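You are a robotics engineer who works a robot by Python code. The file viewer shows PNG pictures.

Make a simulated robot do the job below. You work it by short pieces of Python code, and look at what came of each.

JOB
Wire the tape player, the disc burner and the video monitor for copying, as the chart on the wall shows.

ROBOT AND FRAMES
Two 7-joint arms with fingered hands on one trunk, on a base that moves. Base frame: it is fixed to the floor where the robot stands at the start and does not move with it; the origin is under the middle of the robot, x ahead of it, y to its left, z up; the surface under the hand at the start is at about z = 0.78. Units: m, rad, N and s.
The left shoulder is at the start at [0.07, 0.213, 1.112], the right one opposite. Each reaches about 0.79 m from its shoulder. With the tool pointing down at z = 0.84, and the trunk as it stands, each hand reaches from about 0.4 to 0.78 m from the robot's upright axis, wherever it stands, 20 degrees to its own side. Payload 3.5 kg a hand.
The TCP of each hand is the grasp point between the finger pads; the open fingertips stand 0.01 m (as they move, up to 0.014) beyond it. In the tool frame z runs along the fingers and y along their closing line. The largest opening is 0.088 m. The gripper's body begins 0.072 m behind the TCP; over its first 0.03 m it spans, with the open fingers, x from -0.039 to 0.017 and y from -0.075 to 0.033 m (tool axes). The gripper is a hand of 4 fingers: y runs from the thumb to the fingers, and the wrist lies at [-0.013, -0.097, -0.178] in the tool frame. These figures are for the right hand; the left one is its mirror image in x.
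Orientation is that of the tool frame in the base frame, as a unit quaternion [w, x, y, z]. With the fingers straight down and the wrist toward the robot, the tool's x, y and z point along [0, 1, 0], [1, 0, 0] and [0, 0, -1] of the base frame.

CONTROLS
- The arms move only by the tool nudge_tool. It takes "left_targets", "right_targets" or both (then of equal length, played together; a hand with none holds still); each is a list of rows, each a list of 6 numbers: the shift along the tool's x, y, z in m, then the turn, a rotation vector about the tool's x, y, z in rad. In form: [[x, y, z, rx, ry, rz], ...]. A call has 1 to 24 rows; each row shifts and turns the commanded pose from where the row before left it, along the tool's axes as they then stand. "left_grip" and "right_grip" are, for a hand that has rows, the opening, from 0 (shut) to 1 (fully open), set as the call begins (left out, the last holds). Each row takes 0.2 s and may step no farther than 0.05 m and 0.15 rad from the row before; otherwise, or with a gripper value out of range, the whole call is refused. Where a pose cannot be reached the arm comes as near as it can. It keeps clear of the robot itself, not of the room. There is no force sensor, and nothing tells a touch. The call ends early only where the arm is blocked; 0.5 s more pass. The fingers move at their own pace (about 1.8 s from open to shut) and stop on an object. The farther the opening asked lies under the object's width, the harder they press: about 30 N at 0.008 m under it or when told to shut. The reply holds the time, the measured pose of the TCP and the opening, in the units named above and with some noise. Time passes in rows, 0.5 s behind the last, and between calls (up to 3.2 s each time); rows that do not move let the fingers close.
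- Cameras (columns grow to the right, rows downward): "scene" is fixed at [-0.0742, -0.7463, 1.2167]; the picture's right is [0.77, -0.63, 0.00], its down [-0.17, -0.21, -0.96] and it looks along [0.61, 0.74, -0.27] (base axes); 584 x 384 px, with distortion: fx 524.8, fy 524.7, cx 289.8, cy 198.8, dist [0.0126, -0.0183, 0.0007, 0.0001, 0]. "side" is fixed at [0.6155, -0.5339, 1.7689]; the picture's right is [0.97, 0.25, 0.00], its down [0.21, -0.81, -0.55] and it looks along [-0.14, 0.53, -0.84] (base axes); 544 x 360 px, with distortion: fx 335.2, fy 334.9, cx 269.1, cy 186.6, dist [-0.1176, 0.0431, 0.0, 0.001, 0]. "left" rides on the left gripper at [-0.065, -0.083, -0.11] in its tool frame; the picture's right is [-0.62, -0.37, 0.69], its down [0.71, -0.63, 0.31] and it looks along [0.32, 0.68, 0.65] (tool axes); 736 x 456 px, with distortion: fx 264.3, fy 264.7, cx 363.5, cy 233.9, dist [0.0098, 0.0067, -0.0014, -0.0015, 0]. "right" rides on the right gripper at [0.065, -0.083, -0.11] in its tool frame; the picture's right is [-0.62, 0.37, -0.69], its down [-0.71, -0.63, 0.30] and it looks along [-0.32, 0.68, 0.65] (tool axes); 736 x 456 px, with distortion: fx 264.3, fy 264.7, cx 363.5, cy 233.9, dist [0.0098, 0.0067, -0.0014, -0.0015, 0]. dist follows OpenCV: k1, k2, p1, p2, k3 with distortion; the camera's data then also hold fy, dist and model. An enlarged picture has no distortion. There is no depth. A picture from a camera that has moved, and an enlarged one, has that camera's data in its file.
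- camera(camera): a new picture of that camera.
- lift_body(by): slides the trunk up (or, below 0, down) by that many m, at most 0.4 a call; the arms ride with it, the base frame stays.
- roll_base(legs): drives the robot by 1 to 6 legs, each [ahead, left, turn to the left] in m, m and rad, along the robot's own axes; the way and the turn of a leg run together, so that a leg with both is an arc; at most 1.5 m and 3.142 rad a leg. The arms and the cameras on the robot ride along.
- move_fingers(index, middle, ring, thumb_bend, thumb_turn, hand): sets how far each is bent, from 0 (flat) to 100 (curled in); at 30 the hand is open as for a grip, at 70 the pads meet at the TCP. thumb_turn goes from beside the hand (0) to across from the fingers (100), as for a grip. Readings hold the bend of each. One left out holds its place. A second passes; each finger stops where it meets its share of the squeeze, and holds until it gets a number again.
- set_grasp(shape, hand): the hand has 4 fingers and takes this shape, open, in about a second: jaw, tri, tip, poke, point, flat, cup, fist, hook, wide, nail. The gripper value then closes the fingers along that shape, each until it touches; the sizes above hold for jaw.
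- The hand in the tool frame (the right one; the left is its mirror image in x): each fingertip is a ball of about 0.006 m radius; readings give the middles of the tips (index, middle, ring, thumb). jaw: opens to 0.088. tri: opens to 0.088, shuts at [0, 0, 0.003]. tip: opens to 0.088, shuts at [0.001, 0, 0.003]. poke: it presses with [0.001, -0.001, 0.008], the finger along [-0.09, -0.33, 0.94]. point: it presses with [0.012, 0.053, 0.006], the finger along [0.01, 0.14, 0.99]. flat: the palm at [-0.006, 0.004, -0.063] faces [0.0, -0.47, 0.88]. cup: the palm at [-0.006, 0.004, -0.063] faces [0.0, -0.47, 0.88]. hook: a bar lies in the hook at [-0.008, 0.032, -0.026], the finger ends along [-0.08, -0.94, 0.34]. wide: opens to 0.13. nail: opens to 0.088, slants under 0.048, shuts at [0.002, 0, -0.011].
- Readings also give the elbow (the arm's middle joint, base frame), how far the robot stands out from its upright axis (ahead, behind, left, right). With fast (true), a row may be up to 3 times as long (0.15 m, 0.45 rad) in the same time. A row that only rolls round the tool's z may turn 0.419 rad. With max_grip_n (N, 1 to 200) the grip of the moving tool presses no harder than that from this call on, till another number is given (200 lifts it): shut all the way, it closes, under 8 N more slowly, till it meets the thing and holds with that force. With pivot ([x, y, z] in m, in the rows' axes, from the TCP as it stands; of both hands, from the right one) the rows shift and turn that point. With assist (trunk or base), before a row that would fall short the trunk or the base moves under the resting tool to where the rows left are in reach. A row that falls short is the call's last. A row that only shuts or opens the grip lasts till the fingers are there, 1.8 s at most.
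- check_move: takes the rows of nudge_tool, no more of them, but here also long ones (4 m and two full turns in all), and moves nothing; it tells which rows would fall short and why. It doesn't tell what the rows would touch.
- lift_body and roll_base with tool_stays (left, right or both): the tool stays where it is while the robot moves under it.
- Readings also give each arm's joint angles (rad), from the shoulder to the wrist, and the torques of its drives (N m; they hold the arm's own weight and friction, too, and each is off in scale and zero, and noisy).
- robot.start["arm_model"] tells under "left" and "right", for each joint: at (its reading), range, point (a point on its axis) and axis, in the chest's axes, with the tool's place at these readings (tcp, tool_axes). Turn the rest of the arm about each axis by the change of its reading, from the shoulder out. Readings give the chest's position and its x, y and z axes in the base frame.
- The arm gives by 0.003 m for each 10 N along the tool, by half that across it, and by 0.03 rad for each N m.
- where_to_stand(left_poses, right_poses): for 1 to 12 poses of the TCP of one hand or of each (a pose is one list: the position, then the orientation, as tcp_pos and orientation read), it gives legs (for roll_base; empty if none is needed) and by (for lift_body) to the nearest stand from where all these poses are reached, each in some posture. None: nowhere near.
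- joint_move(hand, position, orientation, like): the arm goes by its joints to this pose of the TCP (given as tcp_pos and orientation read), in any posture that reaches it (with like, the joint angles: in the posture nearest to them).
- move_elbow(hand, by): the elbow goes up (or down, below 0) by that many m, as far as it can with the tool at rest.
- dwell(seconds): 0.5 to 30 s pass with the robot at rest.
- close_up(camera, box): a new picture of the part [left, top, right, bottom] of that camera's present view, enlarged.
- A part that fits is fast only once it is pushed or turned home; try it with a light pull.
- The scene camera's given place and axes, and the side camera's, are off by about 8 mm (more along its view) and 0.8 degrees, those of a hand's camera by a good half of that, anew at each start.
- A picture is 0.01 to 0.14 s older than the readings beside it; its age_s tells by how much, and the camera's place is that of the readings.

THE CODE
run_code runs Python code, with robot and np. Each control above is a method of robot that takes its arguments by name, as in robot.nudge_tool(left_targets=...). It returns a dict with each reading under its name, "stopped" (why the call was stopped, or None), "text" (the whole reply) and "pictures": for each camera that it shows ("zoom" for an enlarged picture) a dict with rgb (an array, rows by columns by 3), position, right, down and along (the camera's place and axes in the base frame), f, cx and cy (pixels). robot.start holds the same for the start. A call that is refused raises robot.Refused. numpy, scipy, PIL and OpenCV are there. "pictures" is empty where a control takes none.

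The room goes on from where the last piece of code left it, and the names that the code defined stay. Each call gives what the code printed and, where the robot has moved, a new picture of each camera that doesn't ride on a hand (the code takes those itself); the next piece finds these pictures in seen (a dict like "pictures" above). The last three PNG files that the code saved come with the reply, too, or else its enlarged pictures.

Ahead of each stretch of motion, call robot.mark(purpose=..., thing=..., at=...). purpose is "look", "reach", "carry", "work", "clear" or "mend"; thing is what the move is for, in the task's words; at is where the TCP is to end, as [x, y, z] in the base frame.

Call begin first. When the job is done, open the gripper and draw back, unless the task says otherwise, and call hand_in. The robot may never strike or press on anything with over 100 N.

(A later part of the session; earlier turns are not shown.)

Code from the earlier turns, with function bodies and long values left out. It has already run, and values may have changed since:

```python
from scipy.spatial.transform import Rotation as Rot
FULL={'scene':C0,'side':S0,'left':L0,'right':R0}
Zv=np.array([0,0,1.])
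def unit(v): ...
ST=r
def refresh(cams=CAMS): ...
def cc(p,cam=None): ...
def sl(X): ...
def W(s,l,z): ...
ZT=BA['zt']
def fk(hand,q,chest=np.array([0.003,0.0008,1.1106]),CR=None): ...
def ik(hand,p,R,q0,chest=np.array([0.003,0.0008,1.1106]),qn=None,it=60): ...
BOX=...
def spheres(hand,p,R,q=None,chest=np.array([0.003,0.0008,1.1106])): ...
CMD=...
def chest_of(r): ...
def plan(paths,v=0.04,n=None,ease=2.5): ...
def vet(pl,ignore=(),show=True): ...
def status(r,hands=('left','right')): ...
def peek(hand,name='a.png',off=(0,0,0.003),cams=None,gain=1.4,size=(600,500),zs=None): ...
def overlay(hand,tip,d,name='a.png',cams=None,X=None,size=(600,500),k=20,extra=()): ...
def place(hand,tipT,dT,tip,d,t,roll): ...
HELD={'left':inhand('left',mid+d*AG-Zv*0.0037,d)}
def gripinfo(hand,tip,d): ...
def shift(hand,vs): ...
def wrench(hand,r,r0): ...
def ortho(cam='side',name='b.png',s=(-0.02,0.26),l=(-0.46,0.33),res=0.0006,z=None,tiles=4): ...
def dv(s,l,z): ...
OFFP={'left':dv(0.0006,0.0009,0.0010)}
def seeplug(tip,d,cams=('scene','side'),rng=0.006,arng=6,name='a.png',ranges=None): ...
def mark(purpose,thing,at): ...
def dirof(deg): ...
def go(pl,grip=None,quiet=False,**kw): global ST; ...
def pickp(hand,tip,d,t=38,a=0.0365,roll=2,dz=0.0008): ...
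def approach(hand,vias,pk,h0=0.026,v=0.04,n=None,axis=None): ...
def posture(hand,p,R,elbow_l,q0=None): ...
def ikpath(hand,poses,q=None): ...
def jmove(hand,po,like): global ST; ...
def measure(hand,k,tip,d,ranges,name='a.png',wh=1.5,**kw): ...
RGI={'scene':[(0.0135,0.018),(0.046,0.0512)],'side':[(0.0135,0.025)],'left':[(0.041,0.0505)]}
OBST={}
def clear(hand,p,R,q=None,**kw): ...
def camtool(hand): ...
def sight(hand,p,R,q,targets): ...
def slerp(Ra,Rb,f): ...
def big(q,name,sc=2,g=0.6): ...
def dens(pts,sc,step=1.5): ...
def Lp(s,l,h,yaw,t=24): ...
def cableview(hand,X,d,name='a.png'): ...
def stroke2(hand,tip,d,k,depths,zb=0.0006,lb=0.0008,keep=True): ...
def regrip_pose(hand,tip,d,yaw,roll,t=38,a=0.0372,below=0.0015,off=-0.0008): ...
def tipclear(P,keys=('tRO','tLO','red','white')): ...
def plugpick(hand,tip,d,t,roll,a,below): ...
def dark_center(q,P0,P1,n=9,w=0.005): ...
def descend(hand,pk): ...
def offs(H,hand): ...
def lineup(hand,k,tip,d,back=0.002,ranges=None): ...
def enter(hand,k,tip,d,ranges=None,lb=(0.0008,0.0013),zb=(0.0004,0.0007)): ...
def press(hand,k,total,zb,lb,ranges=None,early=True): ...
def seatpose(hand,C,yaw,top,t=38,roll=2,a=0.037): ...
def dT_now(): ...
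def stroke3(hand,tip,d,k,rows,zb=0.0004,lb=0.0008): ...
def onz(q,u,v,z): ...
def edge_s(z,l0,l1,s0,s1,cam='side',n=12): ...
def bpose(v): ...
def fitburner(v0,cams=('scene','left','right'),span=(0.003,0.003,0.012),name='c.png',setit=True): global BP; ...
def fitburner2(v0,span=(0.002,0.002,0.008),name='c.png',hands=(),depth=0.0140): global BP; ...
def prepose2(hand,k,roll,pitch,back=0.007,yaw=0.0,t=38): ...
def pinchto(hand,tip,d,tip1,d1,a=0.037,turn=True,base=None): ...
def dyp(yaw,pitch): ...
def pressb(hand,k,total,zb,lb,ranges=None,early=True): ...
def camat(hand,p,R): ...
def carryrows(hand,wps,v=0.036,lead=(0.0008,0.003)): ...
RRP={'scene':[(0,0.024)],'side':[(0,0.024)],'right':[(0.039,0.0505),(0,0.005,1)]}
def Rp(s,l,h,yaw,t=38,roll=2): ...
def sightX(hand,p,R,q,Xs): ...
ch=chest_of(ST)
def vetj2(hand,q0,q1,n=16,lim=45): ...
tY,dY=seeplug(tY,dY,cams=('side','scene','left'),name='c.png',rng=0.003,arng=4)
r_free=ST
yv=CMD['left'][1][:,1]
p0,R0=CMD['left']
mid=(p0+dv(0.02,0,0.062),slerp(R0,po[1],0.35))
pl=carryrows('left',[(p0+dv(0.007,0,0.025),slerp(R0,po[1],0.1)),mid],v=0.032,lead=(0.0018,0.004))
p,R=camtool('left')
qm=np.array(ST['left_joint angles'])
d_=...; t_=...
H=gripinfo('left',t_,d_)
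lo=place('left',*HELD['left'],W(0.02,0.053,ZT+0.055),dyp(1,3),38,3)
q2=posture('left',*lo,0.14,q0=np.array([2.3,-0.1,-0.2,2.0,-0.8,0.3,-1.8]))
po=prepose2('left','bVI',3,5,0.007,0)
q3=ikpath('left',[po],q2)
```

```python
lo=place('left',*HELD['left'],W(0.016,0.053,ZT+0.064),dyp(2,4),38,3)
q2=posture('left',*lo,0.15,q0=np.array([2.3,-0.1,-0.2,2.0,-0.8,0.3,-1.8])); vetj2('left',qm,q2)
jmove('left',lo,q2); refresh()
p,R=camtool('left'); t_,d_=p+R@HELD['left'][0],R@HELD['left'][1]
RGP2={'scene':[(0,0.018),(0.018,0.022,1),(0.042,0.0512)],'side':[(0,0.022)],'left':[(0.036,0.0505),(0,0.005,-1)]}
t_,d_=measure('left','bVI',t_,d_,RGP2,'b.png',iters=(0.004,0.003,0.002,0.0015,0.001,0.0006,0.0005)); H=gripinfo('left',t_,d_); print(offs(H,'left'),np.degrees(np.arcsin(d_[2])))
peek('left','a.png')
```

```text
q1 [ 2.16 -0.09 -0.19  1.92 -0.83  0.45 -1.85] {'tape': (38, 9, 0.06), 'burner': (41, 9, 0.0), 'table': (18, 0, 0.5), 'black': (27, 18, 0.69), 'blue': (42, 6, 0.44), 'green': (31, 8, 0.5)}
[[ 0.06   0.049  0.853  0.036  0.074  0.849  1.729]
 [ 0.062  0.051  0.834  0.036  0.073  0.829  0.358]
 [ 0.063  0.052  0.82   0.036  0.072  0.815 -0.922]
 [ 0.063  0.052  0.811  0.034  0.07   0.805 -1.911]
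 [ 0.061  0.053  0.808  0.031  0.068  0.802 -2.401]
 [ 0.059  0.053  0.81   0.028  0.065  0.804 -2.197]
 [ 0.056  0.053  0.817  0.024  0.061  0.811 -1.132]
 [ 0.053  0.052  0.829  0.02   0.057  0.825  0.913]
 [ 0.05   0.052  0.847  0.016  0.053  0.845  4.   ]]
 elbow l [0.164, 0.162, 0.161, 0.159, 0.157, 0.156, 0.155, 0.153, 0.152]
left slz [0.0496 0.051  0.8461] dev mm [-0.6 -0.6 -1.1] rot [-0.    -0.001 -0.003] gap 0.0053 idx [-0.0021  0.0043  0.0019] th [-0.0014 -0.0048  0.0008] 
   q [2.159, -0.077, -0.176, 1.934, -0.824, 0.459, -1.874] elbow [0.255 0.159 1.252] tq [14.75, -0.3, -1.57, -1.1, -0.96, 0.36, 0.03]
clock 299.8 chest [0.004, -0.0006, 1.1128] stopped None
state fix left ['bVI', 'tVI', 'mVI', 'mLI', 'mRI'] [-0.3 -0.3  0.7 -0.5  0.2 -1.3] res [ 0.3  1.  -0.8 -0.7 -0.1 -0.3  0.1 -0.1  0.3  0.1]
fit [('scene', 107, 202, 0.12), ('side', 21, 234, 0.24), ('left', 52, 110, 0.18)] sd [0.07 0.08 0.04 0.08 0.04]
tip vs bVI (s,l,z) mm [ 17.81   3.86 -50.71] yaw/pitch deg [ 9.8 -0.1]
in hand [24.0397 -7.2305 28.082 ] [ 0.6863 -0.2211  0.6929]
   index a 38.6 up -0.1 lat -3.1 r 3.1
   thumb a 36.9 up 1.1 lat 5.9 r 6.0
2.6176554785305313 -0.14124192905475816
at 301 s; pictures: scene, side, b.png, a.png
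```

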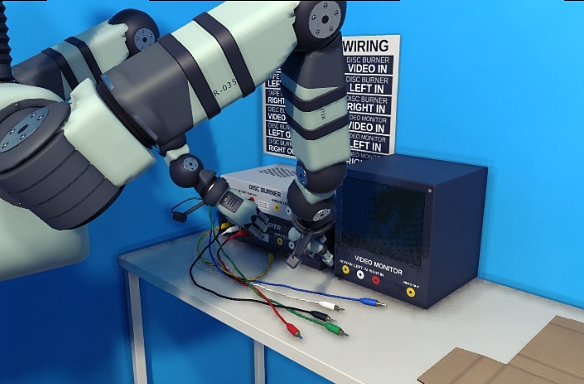

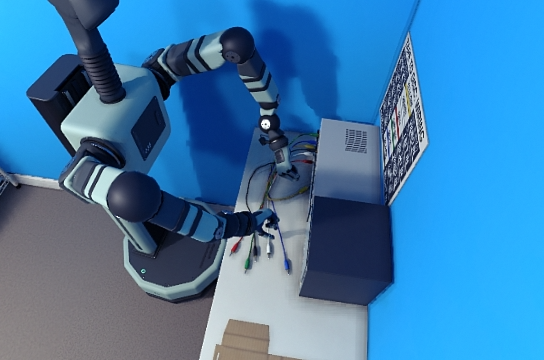

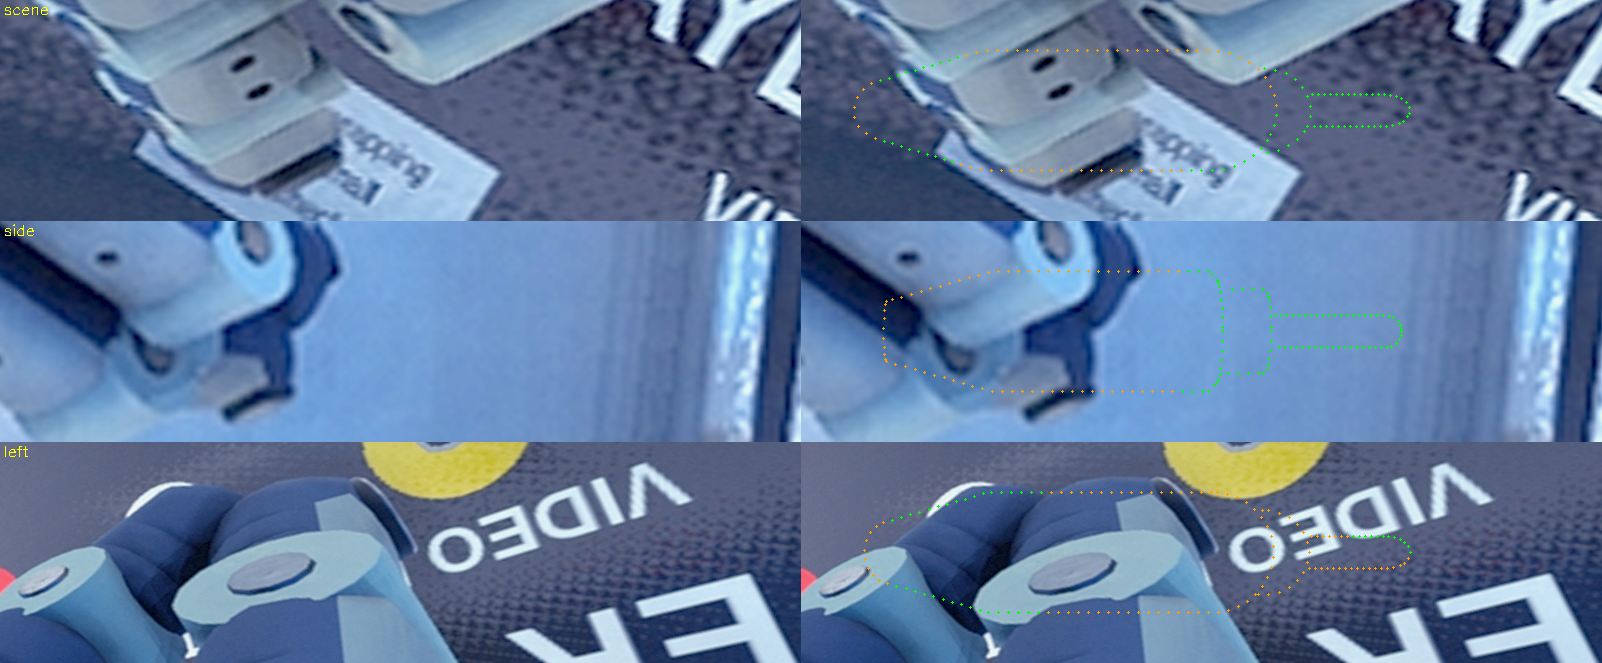

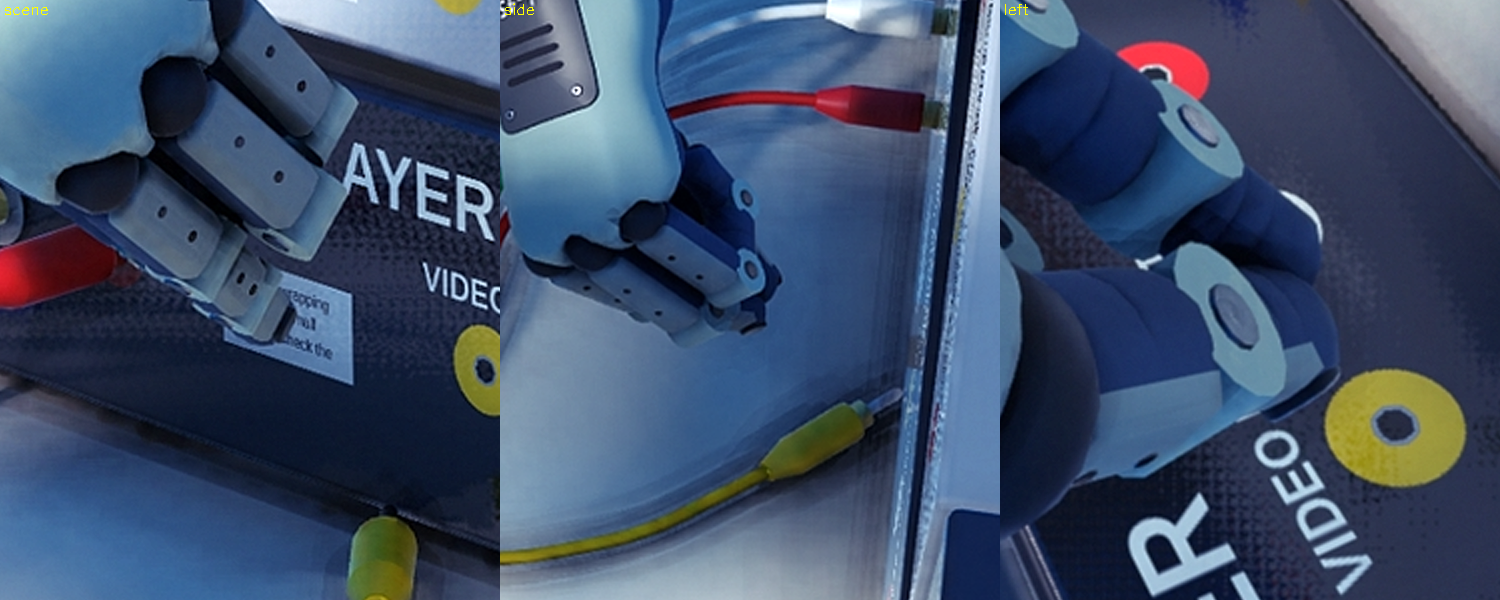

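```python
import time
refresh()
ortho('side','a.png',s=(-0.03,0.25),l=(-0.34,0.24),res=0.0005)
big(FULL['scene'],'b.png'); big(FULL['left'],'c.png')
```

```text
at 301 s; pictures: a.png, b.png, c.png
```

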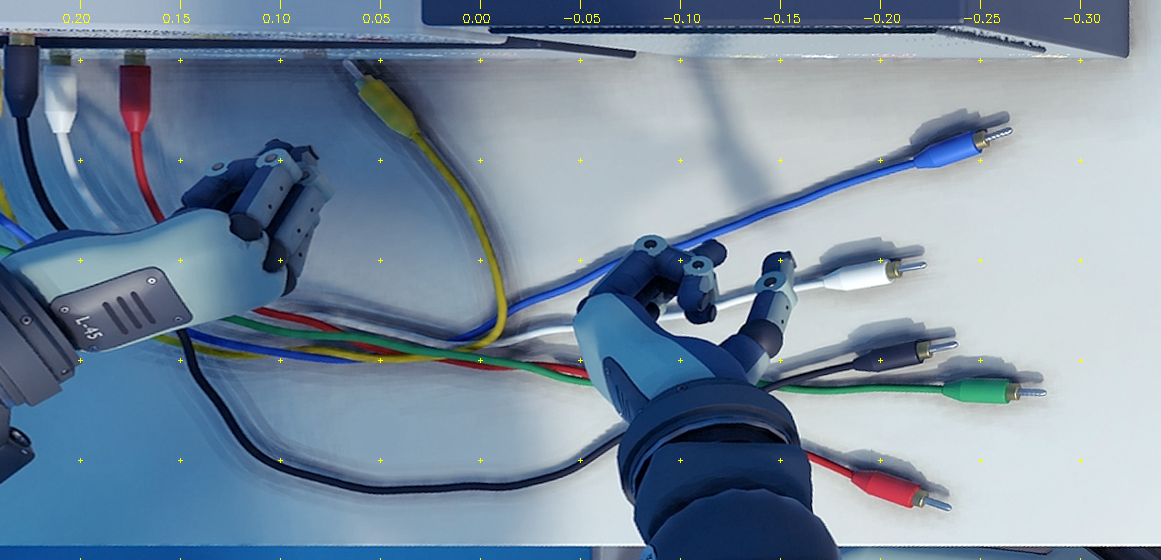

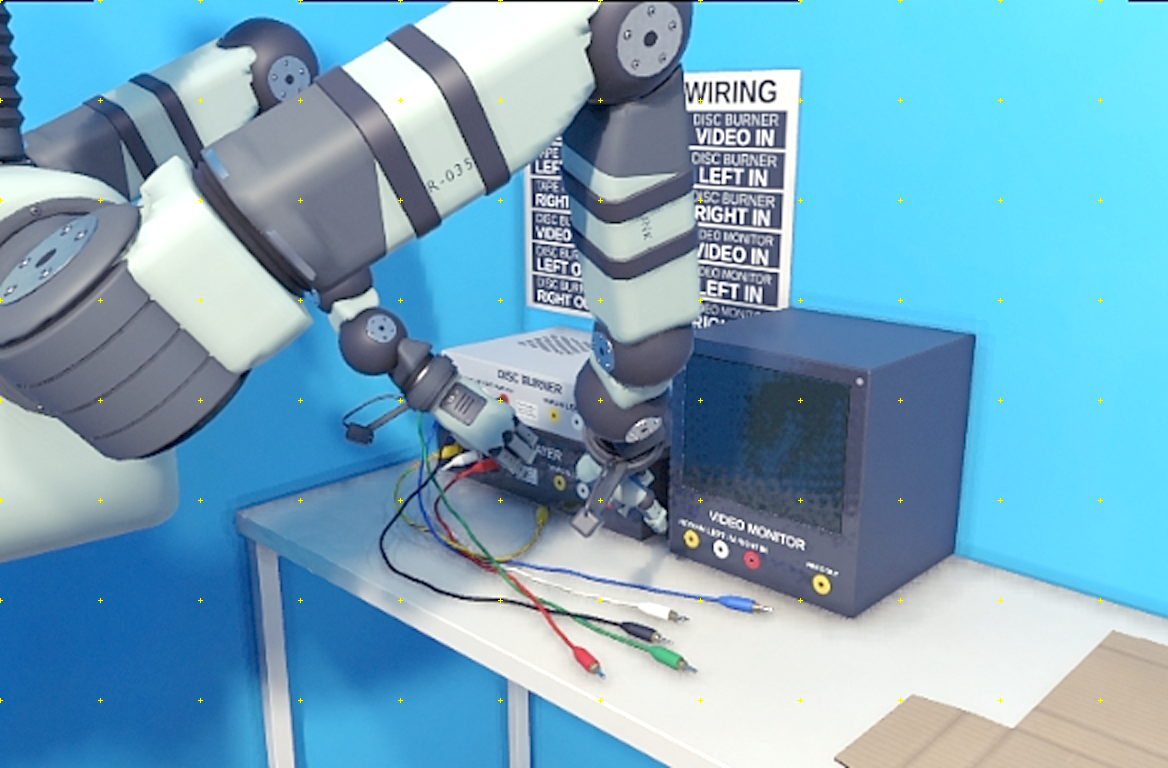

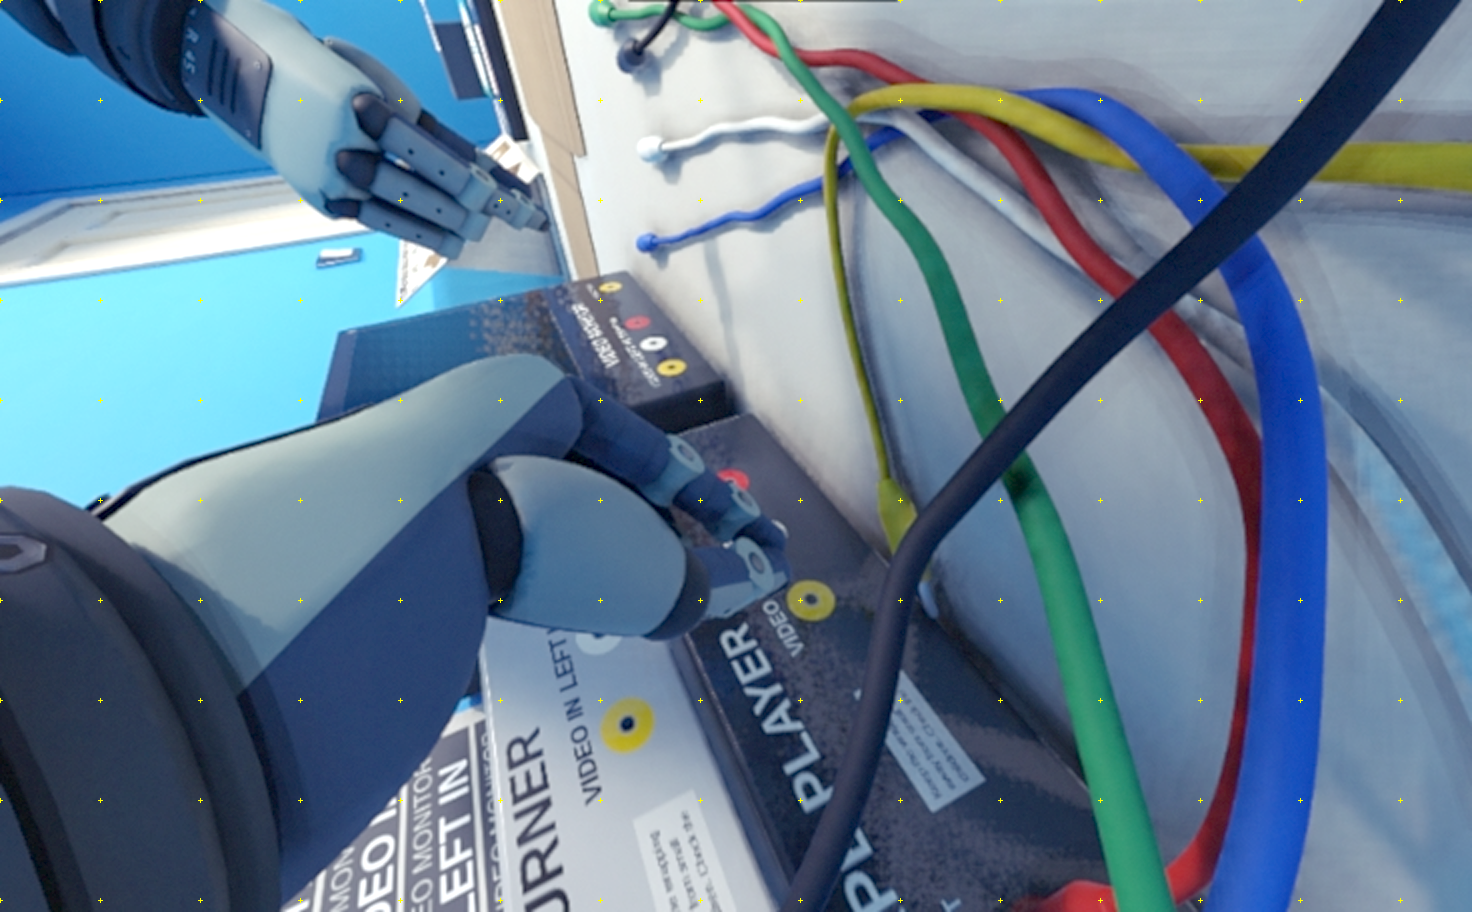

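```python
yt,yd=seeplug(W(0.0005,0.067,ZT+0.006),dirof(43),cams=('side','scene'),name='a.png')
peek('right','b.png',cams=('right','side','scene'))
peek('left','c.png',cams=('left','side','scene'))
print(ST['text'])
```

```text
plug tip [0.0002 0.0664 0.7868] yaw 43.6 moved [-0.2 -0.9  0.6] score 3.90
clock: 299.8
left_tcp_pos: [0.5463, 0.1114, 0.8461]
left_orientation: [-0.038, 0.926, 0.014, 0.376]
left_finger_gap: 0.0053
left_shape: tip
left_bend: [71.0, 100.0, 100.0, 67.0, 100.0]
left_fingertips: [[-0.0021, 0.0043, 0.0019], [0.0066, -0.0015, -0.0486], [0.0209, -0.0029, -0.0543], [-0.0014, -0.0048, 0.0008]]
left_joint angles: [2.159, -0.077, -0.176, 1.934, -0.824, 0.459, -1.874]
left_joint torques: [14.75, -0.3, -1.57, -1.1, -0.96, 0.36, 0.03]
left_elbow: [0.33, 0.1958, 1.2521]
right_tcp_pos: [0.5222, -0.1115, 0.8648]
right_orientation: [0.324, 0.025, 0.945, -0.029]
right_finger_gap: 0.02
right_shape: tip
right_bend: [61.0, 93.0, 95.0, 61.0, 100.0]
right_fingertips: [[-0.0001, 0.0149, 0.0028], [-0.007, -0.003, -0.04], [-0.0213, -0.0054, -0.0458], [0.0001, -0.0166, 0.0022]]
right_joint angles: [2.253, 0.325, 0.188, 2.035, -0.37, 0.264, -1.979]
right_joint torques: [12.46, -1.67, 2.2, -2.05, -1.02, 0.22, 0.01]
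right_elbow: [0.3043, -0.303, 1.2678]
trunk travel left (down, up): [-0.675, 0.165]
robot x, y, heading: [0.0018, 0.0003, 0.001]
stands out: [0.557, 0.265, 0.285, 0.366]
chest position: [0.004, -0.0006, 1.1128]
chest axes: [[1.0, 0.0, -0.0035], [0.0, 1.0, 0.0003], [0.0035, -0.0003, 1.0]]
at 301 s; pictures: a.png, b.png, c.png
```

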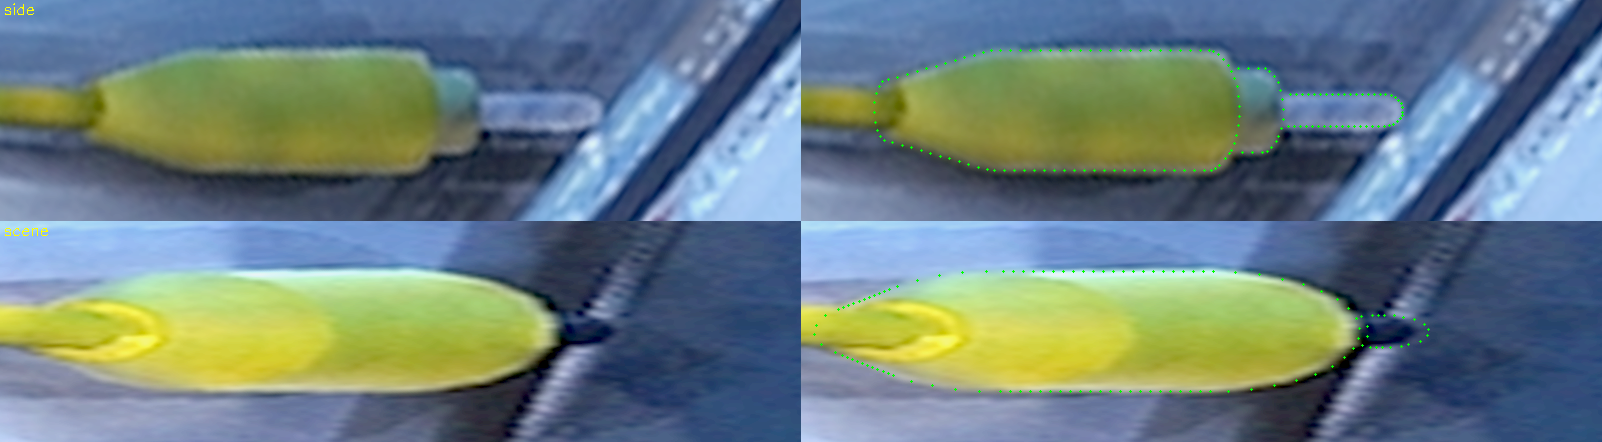

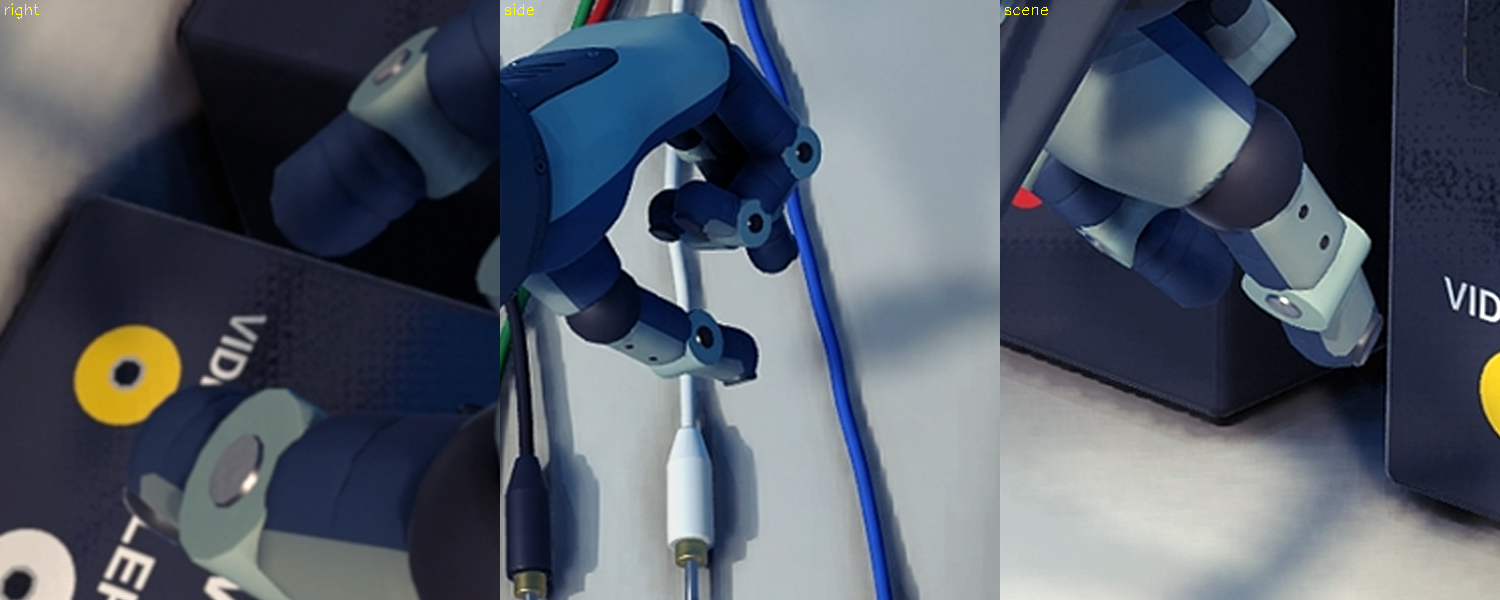

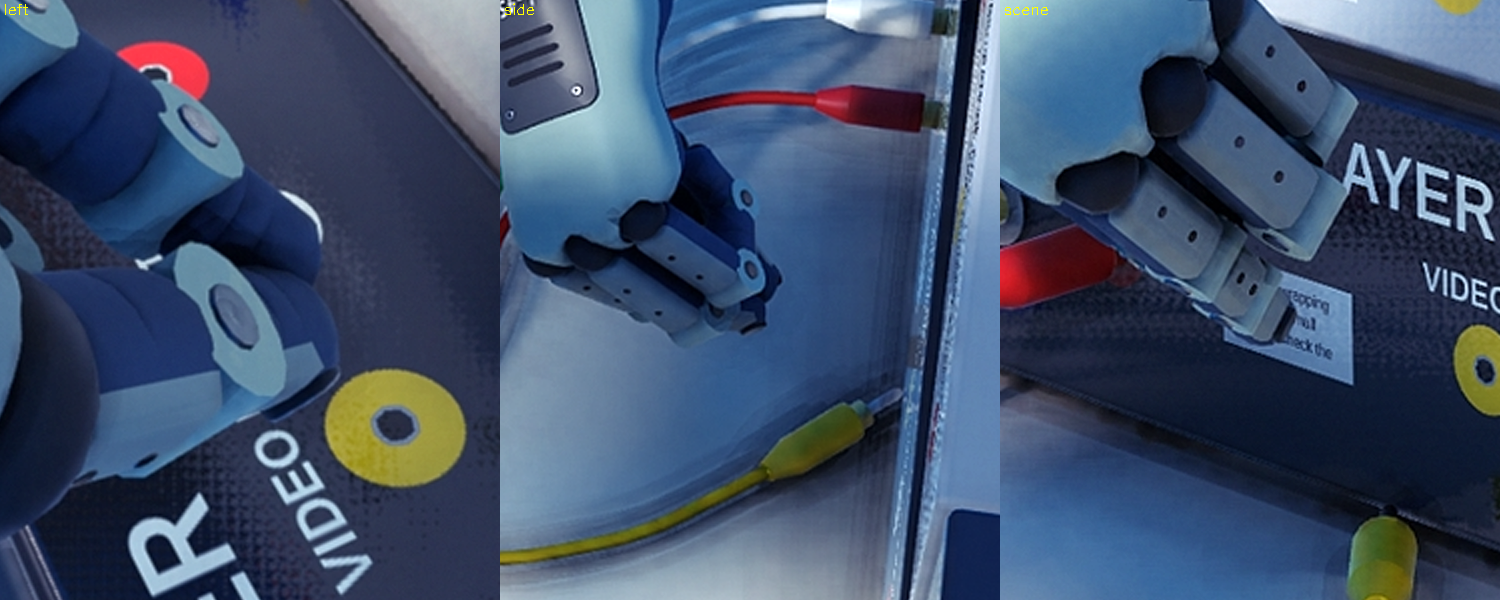

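```python
print({k:(len(v[0])) for k,v in OBST.items()})
print(RRP,RGP2,RGI, HELD, OFFP)
print(sl(cc(FULL['left'],'left')['position']),sl(cc(FULL['right'],'right')['position']))
```

```text
{'tLO': 16, 'tRO': 16, 'tVO': 16, 'bRO': 16, 'black': 81, 'bLO': 16, 'blue': 72, 'bVO': 16, 'green': 108, 'red': 37}
{'scene': [(0, 0.024)], 'side': [(0, 0.024)], 'right': [(0.039, 0.0505), (0, 0.005, 1)]} {'scene': [(0, 0.018), (0.018, 0.022, 1), (0.042, 0.0512)], 'side': [(0, 0.022)], 'left': [(0.036, 0.0505), (0, 0.005, -1)]} {'scene': [(0.0135, 0.018), (0.046, 0.0512)], 'side': [(0.0135, 0.025)], 'left': [(0.041, 0.0505)]} {'left': (array([ 0.0226, -0.003 ,  0.0257]), array([ 0.7571, -0.0911,  0.6469])), 'right': (array([-0.0295, -0.0006,  0.0255]), array([-0.7799,  0.005 ,  0.6259]))} {'left': array([0.    , 0.    , 0.0006]), 'right': array([-0.0003, -0.0003,  0.0008])}
[0.1652 0.1376 0.8859] [ 0.2294 -0.2284  0.9141]
at 301 s; pictures: none, as the robot has not moved
```

```python
ch=chest_of(ST); qL=np.array(ST['left_joint angles']); qR=np.array(ST['right_joint angles'])
print('now',{k:c for k,c in clear('left',*CMD['left'],qL,chest=ch).items() if c[0]<40})
for tgt in [(0.12,0.14,0.24,-3,44),(0.14,0.12,0.26,-3,50),(0.10,0.16,0.26,-10,50),(0.16,0.16,0.25,-10,55),(0.12,0.17,0.25,-20,55)]:
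    pl=plan({'left':[Lp(0.062,0.058,0.14,-3,45),Lp(*tgt)]},v=0.04)
    q=ikpath('left',pl['left']); print(tgt,'elbow',sl(fk('left',q,ch)[2][3]).round(3)); vet(pl)
print(robot.start['arm_model']['left'])
```

```text
now {'black': (34, 8)}
(0.12, 0.14, 0.24, -3, 44) elbow [0.381 0.221 1.379]
left 8 rows; ikerr 0.0001 q [ 2.78  0.06 -0.49  2.3  -0.99 -0.   -1.97] {'wallL': (-13, 22, 7), 'black': (38, 7, 0)} | ['every row is in reach']
(0.14, 0.12, 0.26, -3, 50) elbow [0.408 0.213 1.391]
left 8 rows; ikerr 0.0001 q [ 2.88  0.03 -0.47  2.44 -1.    0.1  -2.06] {'wallL': (4, 22, 7), 'black': (38, 7, 0)} | ['every row is in reach']
(0.1, 0.16, 0.26, -10, 50) elbow [0.373 0.252 1.371]
left 9 rows; ikerr 0.0001 q [ 2.76  0.17 -0.55  2.18 -1.09 -0.12 -2.11] {'wallL': (-50, 22, 8), 'black': (38, 7, 0)} | ['every row is in reach']
(0.16, 0.16, 0.25, -10, 55) elbow [0.398 0.273 1.378]
left 9 rows; ikerr 0.0001 q [ 2.85  0.22 -0.67  2.48 -1.12 -0.08 -2.45] {'wallL': (-53, 22, 8), 'black': (38, 7, 0)} | ['every row is in reach']
(0.12, 0.17, 0.25, -20, 55) elbow [0.361 0.285 1.355]
left 9 rows; ikerr 0.0001 q [ 2.7   0.28 -0.63  2.17 -1.21 -0.26 -2.36] {'wallL': (-84, 22, 8), 'black': (38, 7, 0)} | ['every row is in reach']
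{'at': [2.96566, -0.04067, -0.38153, 2.05146, -0.31782, -0.29671, -0.14259], 'range': [[-1.15192, 2.96706], [-0.40143, 2.56563], [-2.56563, 2.56563], [0.03491, 2.51327], [-1.46608, 1.46608], [-2.00713, 2.00713], [-3.00197, 3.00197]], 'point': [[0.0672, 0.1451, 0.0004], [0.0672, 0.2126, 0.0004], [0.0824, 0.209, 0.0875], [0.1445, 0.2112, 0.2866], [0.3237, 0.2925, 0.1806], [0.3822, 0.2955, 0.1382], [0.4155, 0.2955, 0.0944]], 'axis': [[0.0, -1.0, -0.0003], [-0.985, 0.0, 0.1724], [-0.1723, 0.041, -0.9842], [-0.3603, 0.9273, 0.1017], [0.5767, 0.1357, 0.8056], [0.1131, -0.9899, 0.0858], [-0.6051, -0.0002, 0.7961]], 'slides': [False, False, False, False, False, False, False], 'tcp': [0.4798, 0.2829, -0.0392], 'tool_axes': [[0.0, 1.0, 0.0002], [1.0, 0.0, 0.0042], [0.0042, 0.0002, -1.0]]}
at 301 s; pictures: scene, side
```

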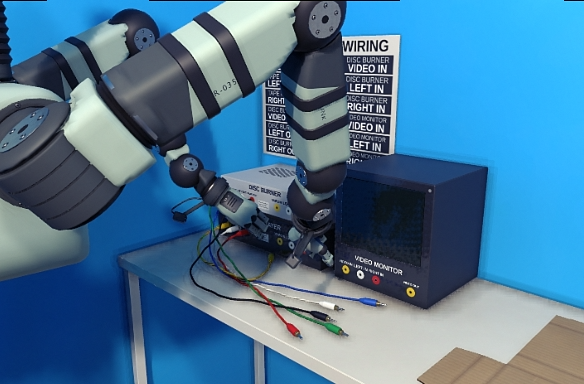

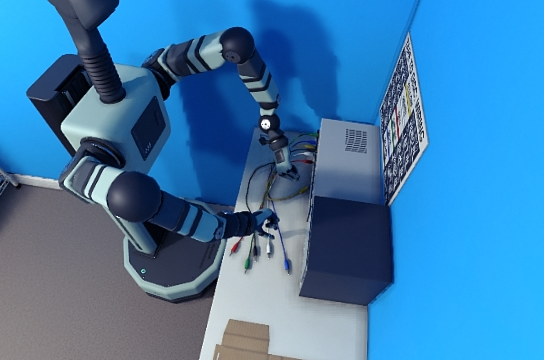

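```python
rng_=np.array(robot.start['arm_model']['left']['range']); rngR=np.array(robot.start['arm_model']['right']['range']); print(rngR)
def margin(hand,q):
    r=np.array(robot.start['arm_model'][hand]['range']); return np.minimum(q-r[:,0],r[:,1]-q).round(2)
def show(hand,po,q):
    print('  q',q.round(2),'marg',margin(hand,q).min(),'elbow',sl(fk(hand,q,ch)[2][3]).round(3),{k:c for k,c in clear(hand,*po,q,chest=ch).items() if c[0]<25})
for tgt in [(0.08,0.17,0.24,30,40),(0.07,0.19,0.25,40,35),(0.07,0.19,0.25,40,45),(0.09,0.18,0.24,35,50),(0.05,0.20,0.26,40,45)]:
    pl=plan({'left':[Lp(0.062,0.058,0.14,0,45),Lp(*tgt)]},v=0.04)
    q=ikpath('left',pl['left']); print(tgt); show('left',pl['left'][-1],q); vet(pl)
print('RIGHT')
for yaw,t,a in [(36,40,0.034),(43,40,0.034),(30,40,0.034),(36,44,0.034)]:
    G=yt-yd*a; d=dirof(yaw); pk=pickp('right',G+d*a,d,t=t,a=a,roll=2,dz=0.0017)
    pl={'right':approach('right',[Rp(0.075,-0.06,0.085,15,40)],pk)}
    q=ikpath('right',pl['right']); print(yaw,t); show('right',pk,q); vet(pl)
```

```text
[[-1.1519  2.9671]
 [-0.4014  2.5656]
 [-2.5656  2.5656]
 [ 0.0349  2.5133]
 [-1.4661  1.4661]
 [-2.0071  2.0071]
 [-3.002   3.002 ]]
(0.08, 0.17, 0.24, 30, 40)
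  q [ 2.82 -0.17 -0.36  2.28 -0.61  0.28 -1.25] marg 0.15 elbow [0.398 0.151 1.382] {}
left 9 rows; ikerr 0.0001 q [ 2.82 -0.17 -0.36  2.28 -0.61  0.28 -1.25] {'black': (38, 7, 0)} | ['every row is in reach']
(0.07, 0.19, 0.25, 40, 35)
  q [ 2.83 -0.2  -0.37  2.2  -0.51  0.17 -1.  ] marg 0.14 elbow [0.402 0.143 1.382] {}
left 11 rows; ikerr 0.0001 q [ 2.83 -0.2  -0.37  2.2  -0.51  0.17 -1.  ] {'black': (38, 7, 0)} | ['every row is in reach']
(0.07, 0.19, 0.25, 40, 45)
  q [ 2.83 -0.29 -0.33  2.29 -0.44  0.38 -1.03] marg 0.11 elbow [0.407 0.116 1.377] {}
left 10 rows; ikerr 0.0001 q [ 2.83 -0.29 -0.33  2.29 -0.44  0.38 -1.03] {'black': (38, 7, 0)} | ['every row is in reach']
(0.09, 0.18, 0.24, 35, 50)
  q [ 2.83 -0.29 -0.32  2.41 -0.51  0.55 -1.2 ] marg 0.1 elbow [0.407 0.115 1.376] {}
left 10 rows; ikerr 0.0001 q [ 2.83 -0.29 -0.32  2.41 -0.51  0.55 -1.2 ] {'black': (38, 7, 0)} | ['every row is in reach']
(0.05, 0.2, 0.26, 40, 45)
  q [ 2.81 -0.25 -0.36  2.21 -0.44  0.32 -1.04] marg 0.16 elbow [0.398 0.128 1.377] {}
left 10 rows; ikerr 0.0001 q [ 2.81 -0.25 -0.36  2.21 -0.44  0.32 -1.04] {'black': (38, 7, 0)} | ['every row is in reach']
RIGHT
36 40
  q [ 1.62 -0.1   0.44  0.92 -0.53 -0.54 -2.14] marg 0.3 elbow [ 0.261 -0.212  1.102] {'tape': (8, 1), 'burner': (16, 18), 'monitor': (18, 19), 'table': (2, 0)}
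right 12 rows; ikerr 0.0000 q [ 1.62 -0.1   0.44  0.92 -0.53 -0.54 -2.14] {'tape': (8, 1, 8), 'burner': (16, 18, 8), 'monitor': (18, 19, 8), 'table': (2, 0, 11)} | ['every row is in reach']
43 40
  q [ 1.54 -0.11  0.47  0.74 -0.57 -0.74 -2.19] marg 0.3 elbow [ 0.263 -0.208  1.078] {'tape': (7, 1), 'burner': (6, 18), 'monitor': (1, 19), 'table': (2, 0)}
right 13 rows; ikerr 0.0000 q [ 1.54 -0.11  0.47  0.74 -0.57 -0.74 -2.19] {'tape': (7, 1, 9), 'burner': (6, 18, 9), 'monitor': (1, 19, 9), 'table': (2, 0, 12)} | ['every row is in reach']
30 40
  q [ 1.67 -0.1   0.42  1.04 -0.49 -0.39 -2.11] marg 0.3 elbow [ 0.261 -0.212  1.117] {'tape': (9, 1), 'burner': (24, 18), 'table': (2, 0)}
right 12 rows; ikerr 0.0000 q [ 1.67 -0.1   0.42  1.04 -0.49 -0.39 -2.11] {'tape': (9, 1, 8), 'burner': (24, 18, 8), 'monitor': (33, 19, 8), 'table': (2, 0, 11)} | ['every row is in reach']
36 44
  q [ 1.62 -0.08  0.43  0.97 -0.57 -0.47 -2.2 ] marg 0.32 elbow [ 0.261 -0.218  1.101] {'tape': (8, 1), 'burner': (21, 18), 'monitor': (24, 19), 'table': (2, 0)}
right 12 rows; ikerr 0.0000 q [ 1.62 -0.08  0.43  0.97 -0.57 -0.47 -2.2 ] {'tape': (8, 1, 8), 'burner': (21, 18, 8), 'monitor': (24, 19, 8), 'table': (2, 0, 11)} | ['every row is in reach']
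at 301 s; pictures: scene, side
```

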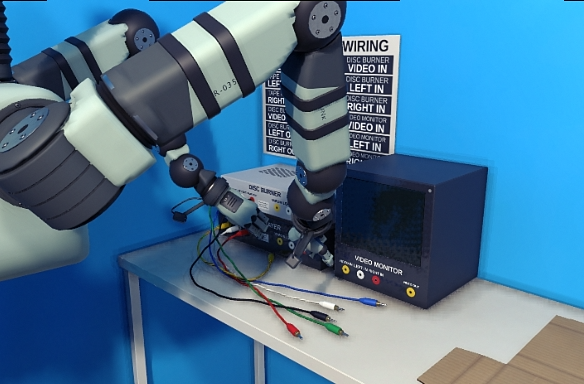

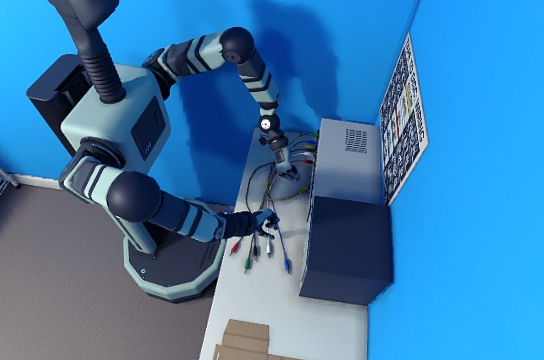

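```python
def armgap(pL,qL_,pR,qR_):
    A,ra=spheres('left',*pL,qL_,chest=ch); B,rb=spheres('right',*pR,qR_,chest=ch); D=np.linalg.norm(A[:,None]-B[None],axis=2)-ra[:,None]-rb[None]
    return round(D.min()*1000),np.unravel_index(D.argmin(),D.shape)
G=yt-yd*0.034; d33=dirof(33); pk=pickp('right',G+d33*0.034,d33,t=40,a=0.034,roll=2,dz=0.0017); qpk=ikpath('right',approach('right',[Rp(0.075,-0.06,0.085,15,40)],pk))
PRE={}
for k in ['bVI','bLI','bRI','mVI','mLI','mRI']:
    po=prepose2('right',k,2,4); pl=plan({'right':[po]}); q=ikpath('right',pl['right']); PRE[k]=(po,q); print(k); show('right',po,q); print('  ',sight('right',*po,q,[k]))
for tgt in [(0.06,0.19,0.20,26,36),(0.05,0.19,0.205,26,32),(0.04,0.19,0.21,24,36),(0.05,0.18,0.20,22,36)]:
    pl=plan({'left':[Lp(0.062,0.066,0.135,2,43),Lp(0.06,0.12,0.185,14,39),Lp(*tgt)]},v=0.04)
    q=ikpath('left',pl['left']); print(tgt); show('left',pl['left'][-1],q); vet(pl); print('   gap',armgap(pl['left'][-1],q,pk,qpk),armgap(pl['left'][-1],q,*PRE['bVI']))
```

```text
bVI
  q [ 2.14 -0.16  0.56  1.61 -0.12  0.22 -1.64] marg 0.24 elbow [ 0.295 -0.187  1.248] {}
   {'scbVI': -1, 'sibVI': 17}
bLI
  q [ 2.15 -0.08  0.51  1.68 -0.18  0.22 -1.71] marg 0.33 elbow [ 0.297 -0.212  1.254] {}
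   {'scbLI': -1, 'sibLI': 17}
bRI
  q [ 2.17  0.01  0.45  1.73 -0.24  0.21 -1.79] marg 0.41 elbow [ 0.299 -0.238  1.258] {}
   {'scbRI': -2, 'sibRI': 17}
mVI
  q [ 1.95  0.26  0.24  1.68 -0.5   0.15 -2.14] marg 0.66 elbow [ 0.29  -0.32   1.192] {'table': (19, 0)}
   {'scmVI': -1, 'simVI': 18}
mLI
  q [ 1.95  0.33  0.19  1.66 -0.55  0.08 -2.18] marg 0.74 elbow [ 0.298 -0.341  1.191] {'table': (19, 0)}
   {'scmLI': -1, 'simLI': 18}
mRI
  q [ 1.95  0.4   0.14  1.63 -0.59  0.   -2.22] marg 0.78 elbow [ 0.307 -0.36   1.188] {'table': (19, 0)}
   {'scmRI': -1, 'simRI': 18}
(0.06, 0.19, 0.2, 26, 36)
  q [ 2.65 -0.01 -0.41  2.15 -0.68  0.23 -1.4 ] marg 0.32 elbow [0.348 0.194 1.361] {'wallL': (12, 22)}
left 8 rows; ikerr 0.0001 q [ 2.65 -0.01 -0.41  2.15 -0.68  0.23 -1.4 ] {'wallL': (12, 22, 7), 'black': (37, 7, 0)} | ['every row is in reach']
   gap (154, (np.int64(3), np.int64(13))) (64, (np.int64(3), np.int64(13)))
(0.05, 0.19, 0.205, 26, 32)
  q [ 2.64  0.01 -0.41  2.06 -0.68  0.11 -1.32] marg 0.33 elbow [0.346 0.199 1.359] {'wallL': (8, 22)}
left 8 rows; ikerr 0.0001 q [ 2.64  0.01 -0.41  2.06 -0.68  0.11 -1.32] {'wallL': (8, 22, 7), 'black': (37, 7, 0)} | ['every row is in reach']
   gap (159, (np.int64(0), np.int64(13))) (69, (np.int64(3), np.int64(13)))
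(0.04, 0.19, 0.21, 24, 36)
  q [ 2.63  0.01 -0.41  2.06 -0.69  0.15 -1.39] marg 0.33 elbow [0.344 0.199 1.358] {'wallL': (7, 22)}
left 8 rows; ikerr 0.0001 q [ 2.63  0.01 -0.41  2.06 -0.69  0.15 -1.39] {'wallL': (7, 22, 7), 'black': (37, 7, 0)} | ['every row is in reach']
   gap (162, (np.int64(3), np.int64(13))) (72, (np.int64(3), np.int64(13)))
(0.05, 0.18, 0.2, 22, 36)
  q [ 2.62  0.01 -0.4   2.1  -0.71  0.18 -1.44] marg 0.34 elbow [0.341 0.198 1.356] {'wallL': (11, 22)}
left 8 rows; ikerr 0.0001 q [ 2.62  0.01 -0.4   2.1  -0.71  0.18 -1.44] {'wallL': (11, 22, 7), 'black': (37, 7, 0)} | ['every row is in reach']
   gap (148, (np.int64(0), np.int64(13))) (57, (np.int64(3), np.int64(13)))
at 301 s; pictures: scene, side
```

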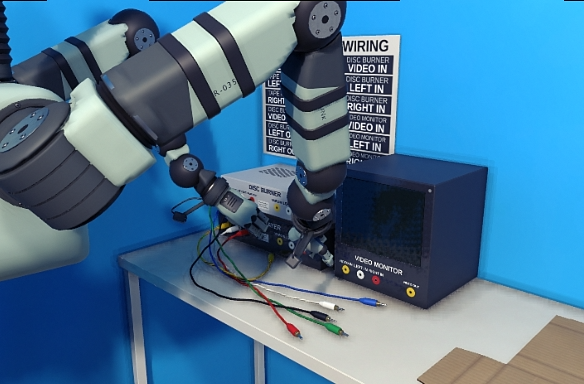

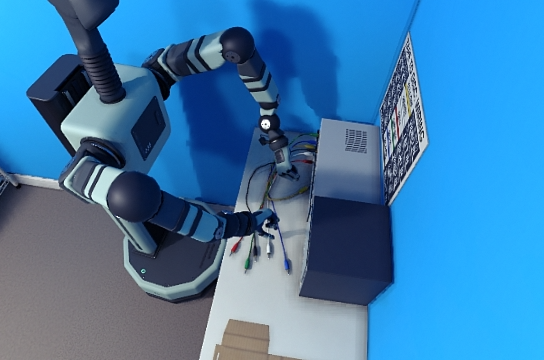

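```python
print(BOX)
wl=[Lp(0.062,0.066,0.135,4,43),Lp(0.06,0.12,0.185,19,38),Lp(0.06,0.185,0.205,34,33)]
plL=plan({'left':wl},v=0.04)['left']
hov=(pk[0]+Zv*0.022,pk[1])
plR=plan({'right':[Rp(0.085,-0.075,0.078,12,40),Rp(0.04,0.015,0.052,30,40),hov]},v=0.036)['right']
dl=2; n=max(len(plL),len(plR)+dl)
pl={'left':plL+[plL[-1]]*(n-len(plL)),'right':[tuple(CMD['right'])]*dl+plR+[plR[-1]]*(n-dl-len(plR))}
vet(pl); qa,qb=qL.copy(),qR.copy(); g=[]
for a,b in zip(pl['left'],pl['right']):
    qa=ik('left',*a,qa,ch)[0]; qb=ik('right',*b,qb,ch)[0]; g.append(armgap(a,qa,b,qb)[0])
print(g); show('left',pl['left'][-1],qa); show('right',pl['right'][-1],qb); print(armgap(pl['left'][-1],qa,*PRE['bVI']))
```

```text
{'tape': ((-0.2, 0), (-0.081, 0.26), (np.float64(0.7777812370781669), 0.868)), 'burner': ((-0.206, -0.005), (-0.069, 0.252), (0.868, 0.935)), 'monitor': ((-0.205, 0), (-0.329, -0.116), (np.float64(0.7777812370781669), 1.01)), 'wallL': ((-1, 2), (0.32, 1), (0, 3)), 'wallB': ((-1, -0.208), (-2, 2), (0, 3)), 'table': ((-0.21, 0.245), (-2, 0.316), (np.float64(0.7377812370781669), np.float64(0.7777812370781669)))}
left 12 rows; ikerr 0.0001 q [ 2.69 -0.08 -0.36  2.16 -0.56  0.23 -1.16] {'wallL': (38, 22, 8), 'black': (37, 7, 0)} | ['every row is in reach']
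right 12 rows; ikerr 0.0001 q [ 1.72 -0.09  0.44  1.04 -0.51 -0.46 -2.11] {'tape': (9, 1, 11), 'burner': (20, 18, 11), 'monitor': (25, 19, 11), 'table': (24, 0, 11)} | ['every row is in reach']
[139, 141, 150, 156, 158, 162, 167, 169, 154, 139, 137, 138]
  q [ 2.69 -0.08 -0.36  2.16 -0.56  0.23 -1.16] marg 0.28 elbow [0.359 0.173 1.366] {}
  q [ 1.72 -0.09  0.44  1.04 -0.51 -0.46 -2.11] marg 0.31 elbow [ 0.261 -0.215  1.129] {'tape': (9, 1), 'burner': (20, 18), 'table': (24, 0)}
(64, (np.int64(3), np.int64(13)))
at 301 s; pictures: scene, side
```

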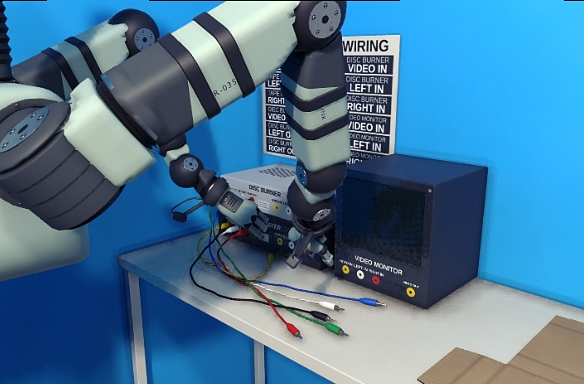

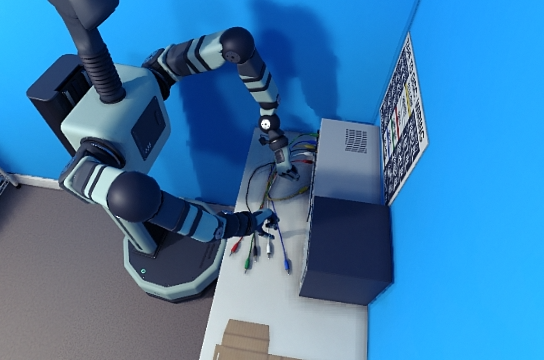

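```python
mark('mend','yellow plug that fell by the tape player',pk[0])
go(pl,grip={'left':0.4,'right':0.21})
r_free=ST
refresh()
yt2,yd2=seeplug(yt,yd,cams=('side','scene','right'),rng=0.002,arng=2,name='a.png')
overlay('right',yt,yd,'b.png'); p_,R_=camtool('right'); print(sl(p_)-sl(CMD['right'][0]))
ortho('side','c.png',s=(-0.03,0.25),l=(-0.34,0.24),res=0.0005)
```

```text
Traceback (most recent call last):
  File "code261", line 2, in <module>
    go(pl,grip={'left':0.4,'right':0.21})
    ~~^^^^^^^^^^^^^^^^^^^^^^^^^^^^^^^^^^^
  File "code55", line 16, in go
    if not quiet: status(r,list(pl))
                  ~~~~~~^^^^^^^^^^^^
  File "code17", line 43, in status
    p,R=pose(r,hd); dp=sl(p)-sl(CMD[hd][0]); dr=Rot.from_matrix(R@CMD[hd][1].T).as_rotvec(); ft=np.array(r[hd+'_fingertips'])
        ~~~~^^^^^^
  File "code13", line 5, in pose
    def pose(r,hand): return np.array(r[hand+'_tcp_pos']),qR(r[hand+'_orientation'])
                                                          ~~^^^^^^^^^^^^^^^^^^^^^^^^
TypeError: 'numpy.ndarray' object is not callable
at 304 s; pictures: scene, side
```

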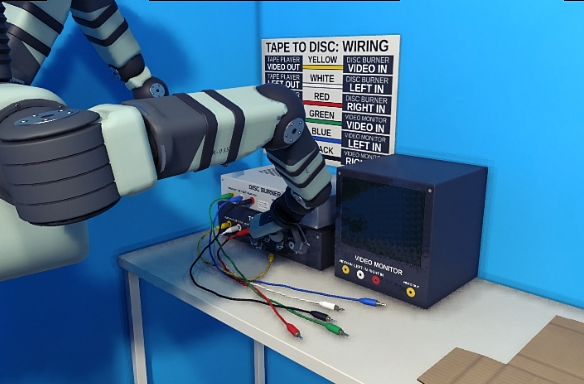

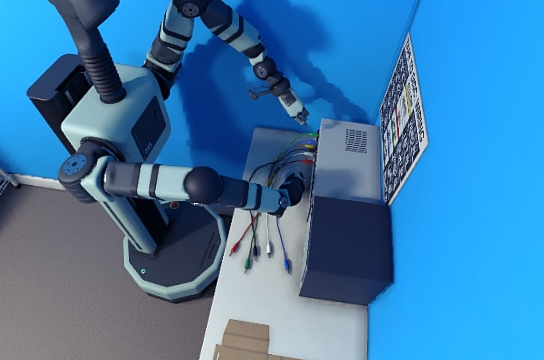

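```python
def qR(q): return Rot.from_quat([q[1],q[2],q[3],q[0]]).as_matrix()
import types, dis
used={}
for nm,f in list(globals().items()):
    if isinstance(f,types.FunctionType):
        st=[f.__code__]
        while st:
            c=st.pop(); st+= [k for k in c.co_consts if isinstance(k,types.CodeType)]
            for ins in dis.get_instructions(c):
                if ins.opname=='LOAD_GLOBAL': used.setdefault(ins.argval,set()).add(nm)
for k in ['show','margin','G','g','n','dl','rng_','qL','qa','qb','hov','pk','PRE','wl','a','b','d','t','k','q','po','pl','tgt','yaw','f','armgap']:
    if k in used: print(k,used[k])
RESERVED=set(used)
status(ST); r_free=ST
refresh()
yt2,yd2=seeplug(yt,yd,cams=('scene','right'),rng=0.002,arng=2,name='a.png')
overlay('right',yt,yd,'b.png'); p_,R_=camtool('right'); print(sl(p_)-sl(CMD['right'][0]))
ortho('side','c.png',s=(-0.03,0.25),l=(-0.34,0.24),res=0.0005)
```

```text
margin {'show'}
left slz [0.06   0.1842 0.9846] dev mm [ 0.  -0.8 -1.2] rot [-0.    -0.    -0.005] gap 0.0357 idx [0.0002 0.0245 0.003 ] th [ 0.     -0.0241  0.0021] 
   q [2.695, -0.098, -0.374, 2.173, -0.585, 0.232, -1.168] elbow [0.362 0.17  1.365] tq [10.84, -0.86, -2.25, -2.97, -0.52, 0.44, 0.04]
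right slz [0.0262 0.0441 0.8128] dev mm [0.2 1.7 1.1] rot [-0.006  0.004 -0.003] gap 0.02 idx [-0.0001  0.0149  0.0028] th [ 0.0001 -0.0166  0.0022] 
   q [1.744, -0.096, 0.412, 1.072, -0.531, -0.442, -2.084] elbow [ 0.262 -0.212  1.134] tq [15.69, -0.3, 2.77, -3.55, -1.01, 0.3, 0.0]
clock 303.6 chest [0.0037, 0.001, 1.1109] stopped None
plug tip [0.0005 0.0665 0.7868] yaw 44.2 moved [-0.1  0.   0.6] score 3.53
[ 0.0014  0.0007 -0.0008]
at 304 s; pictures: a.png, b.png, c.png
```

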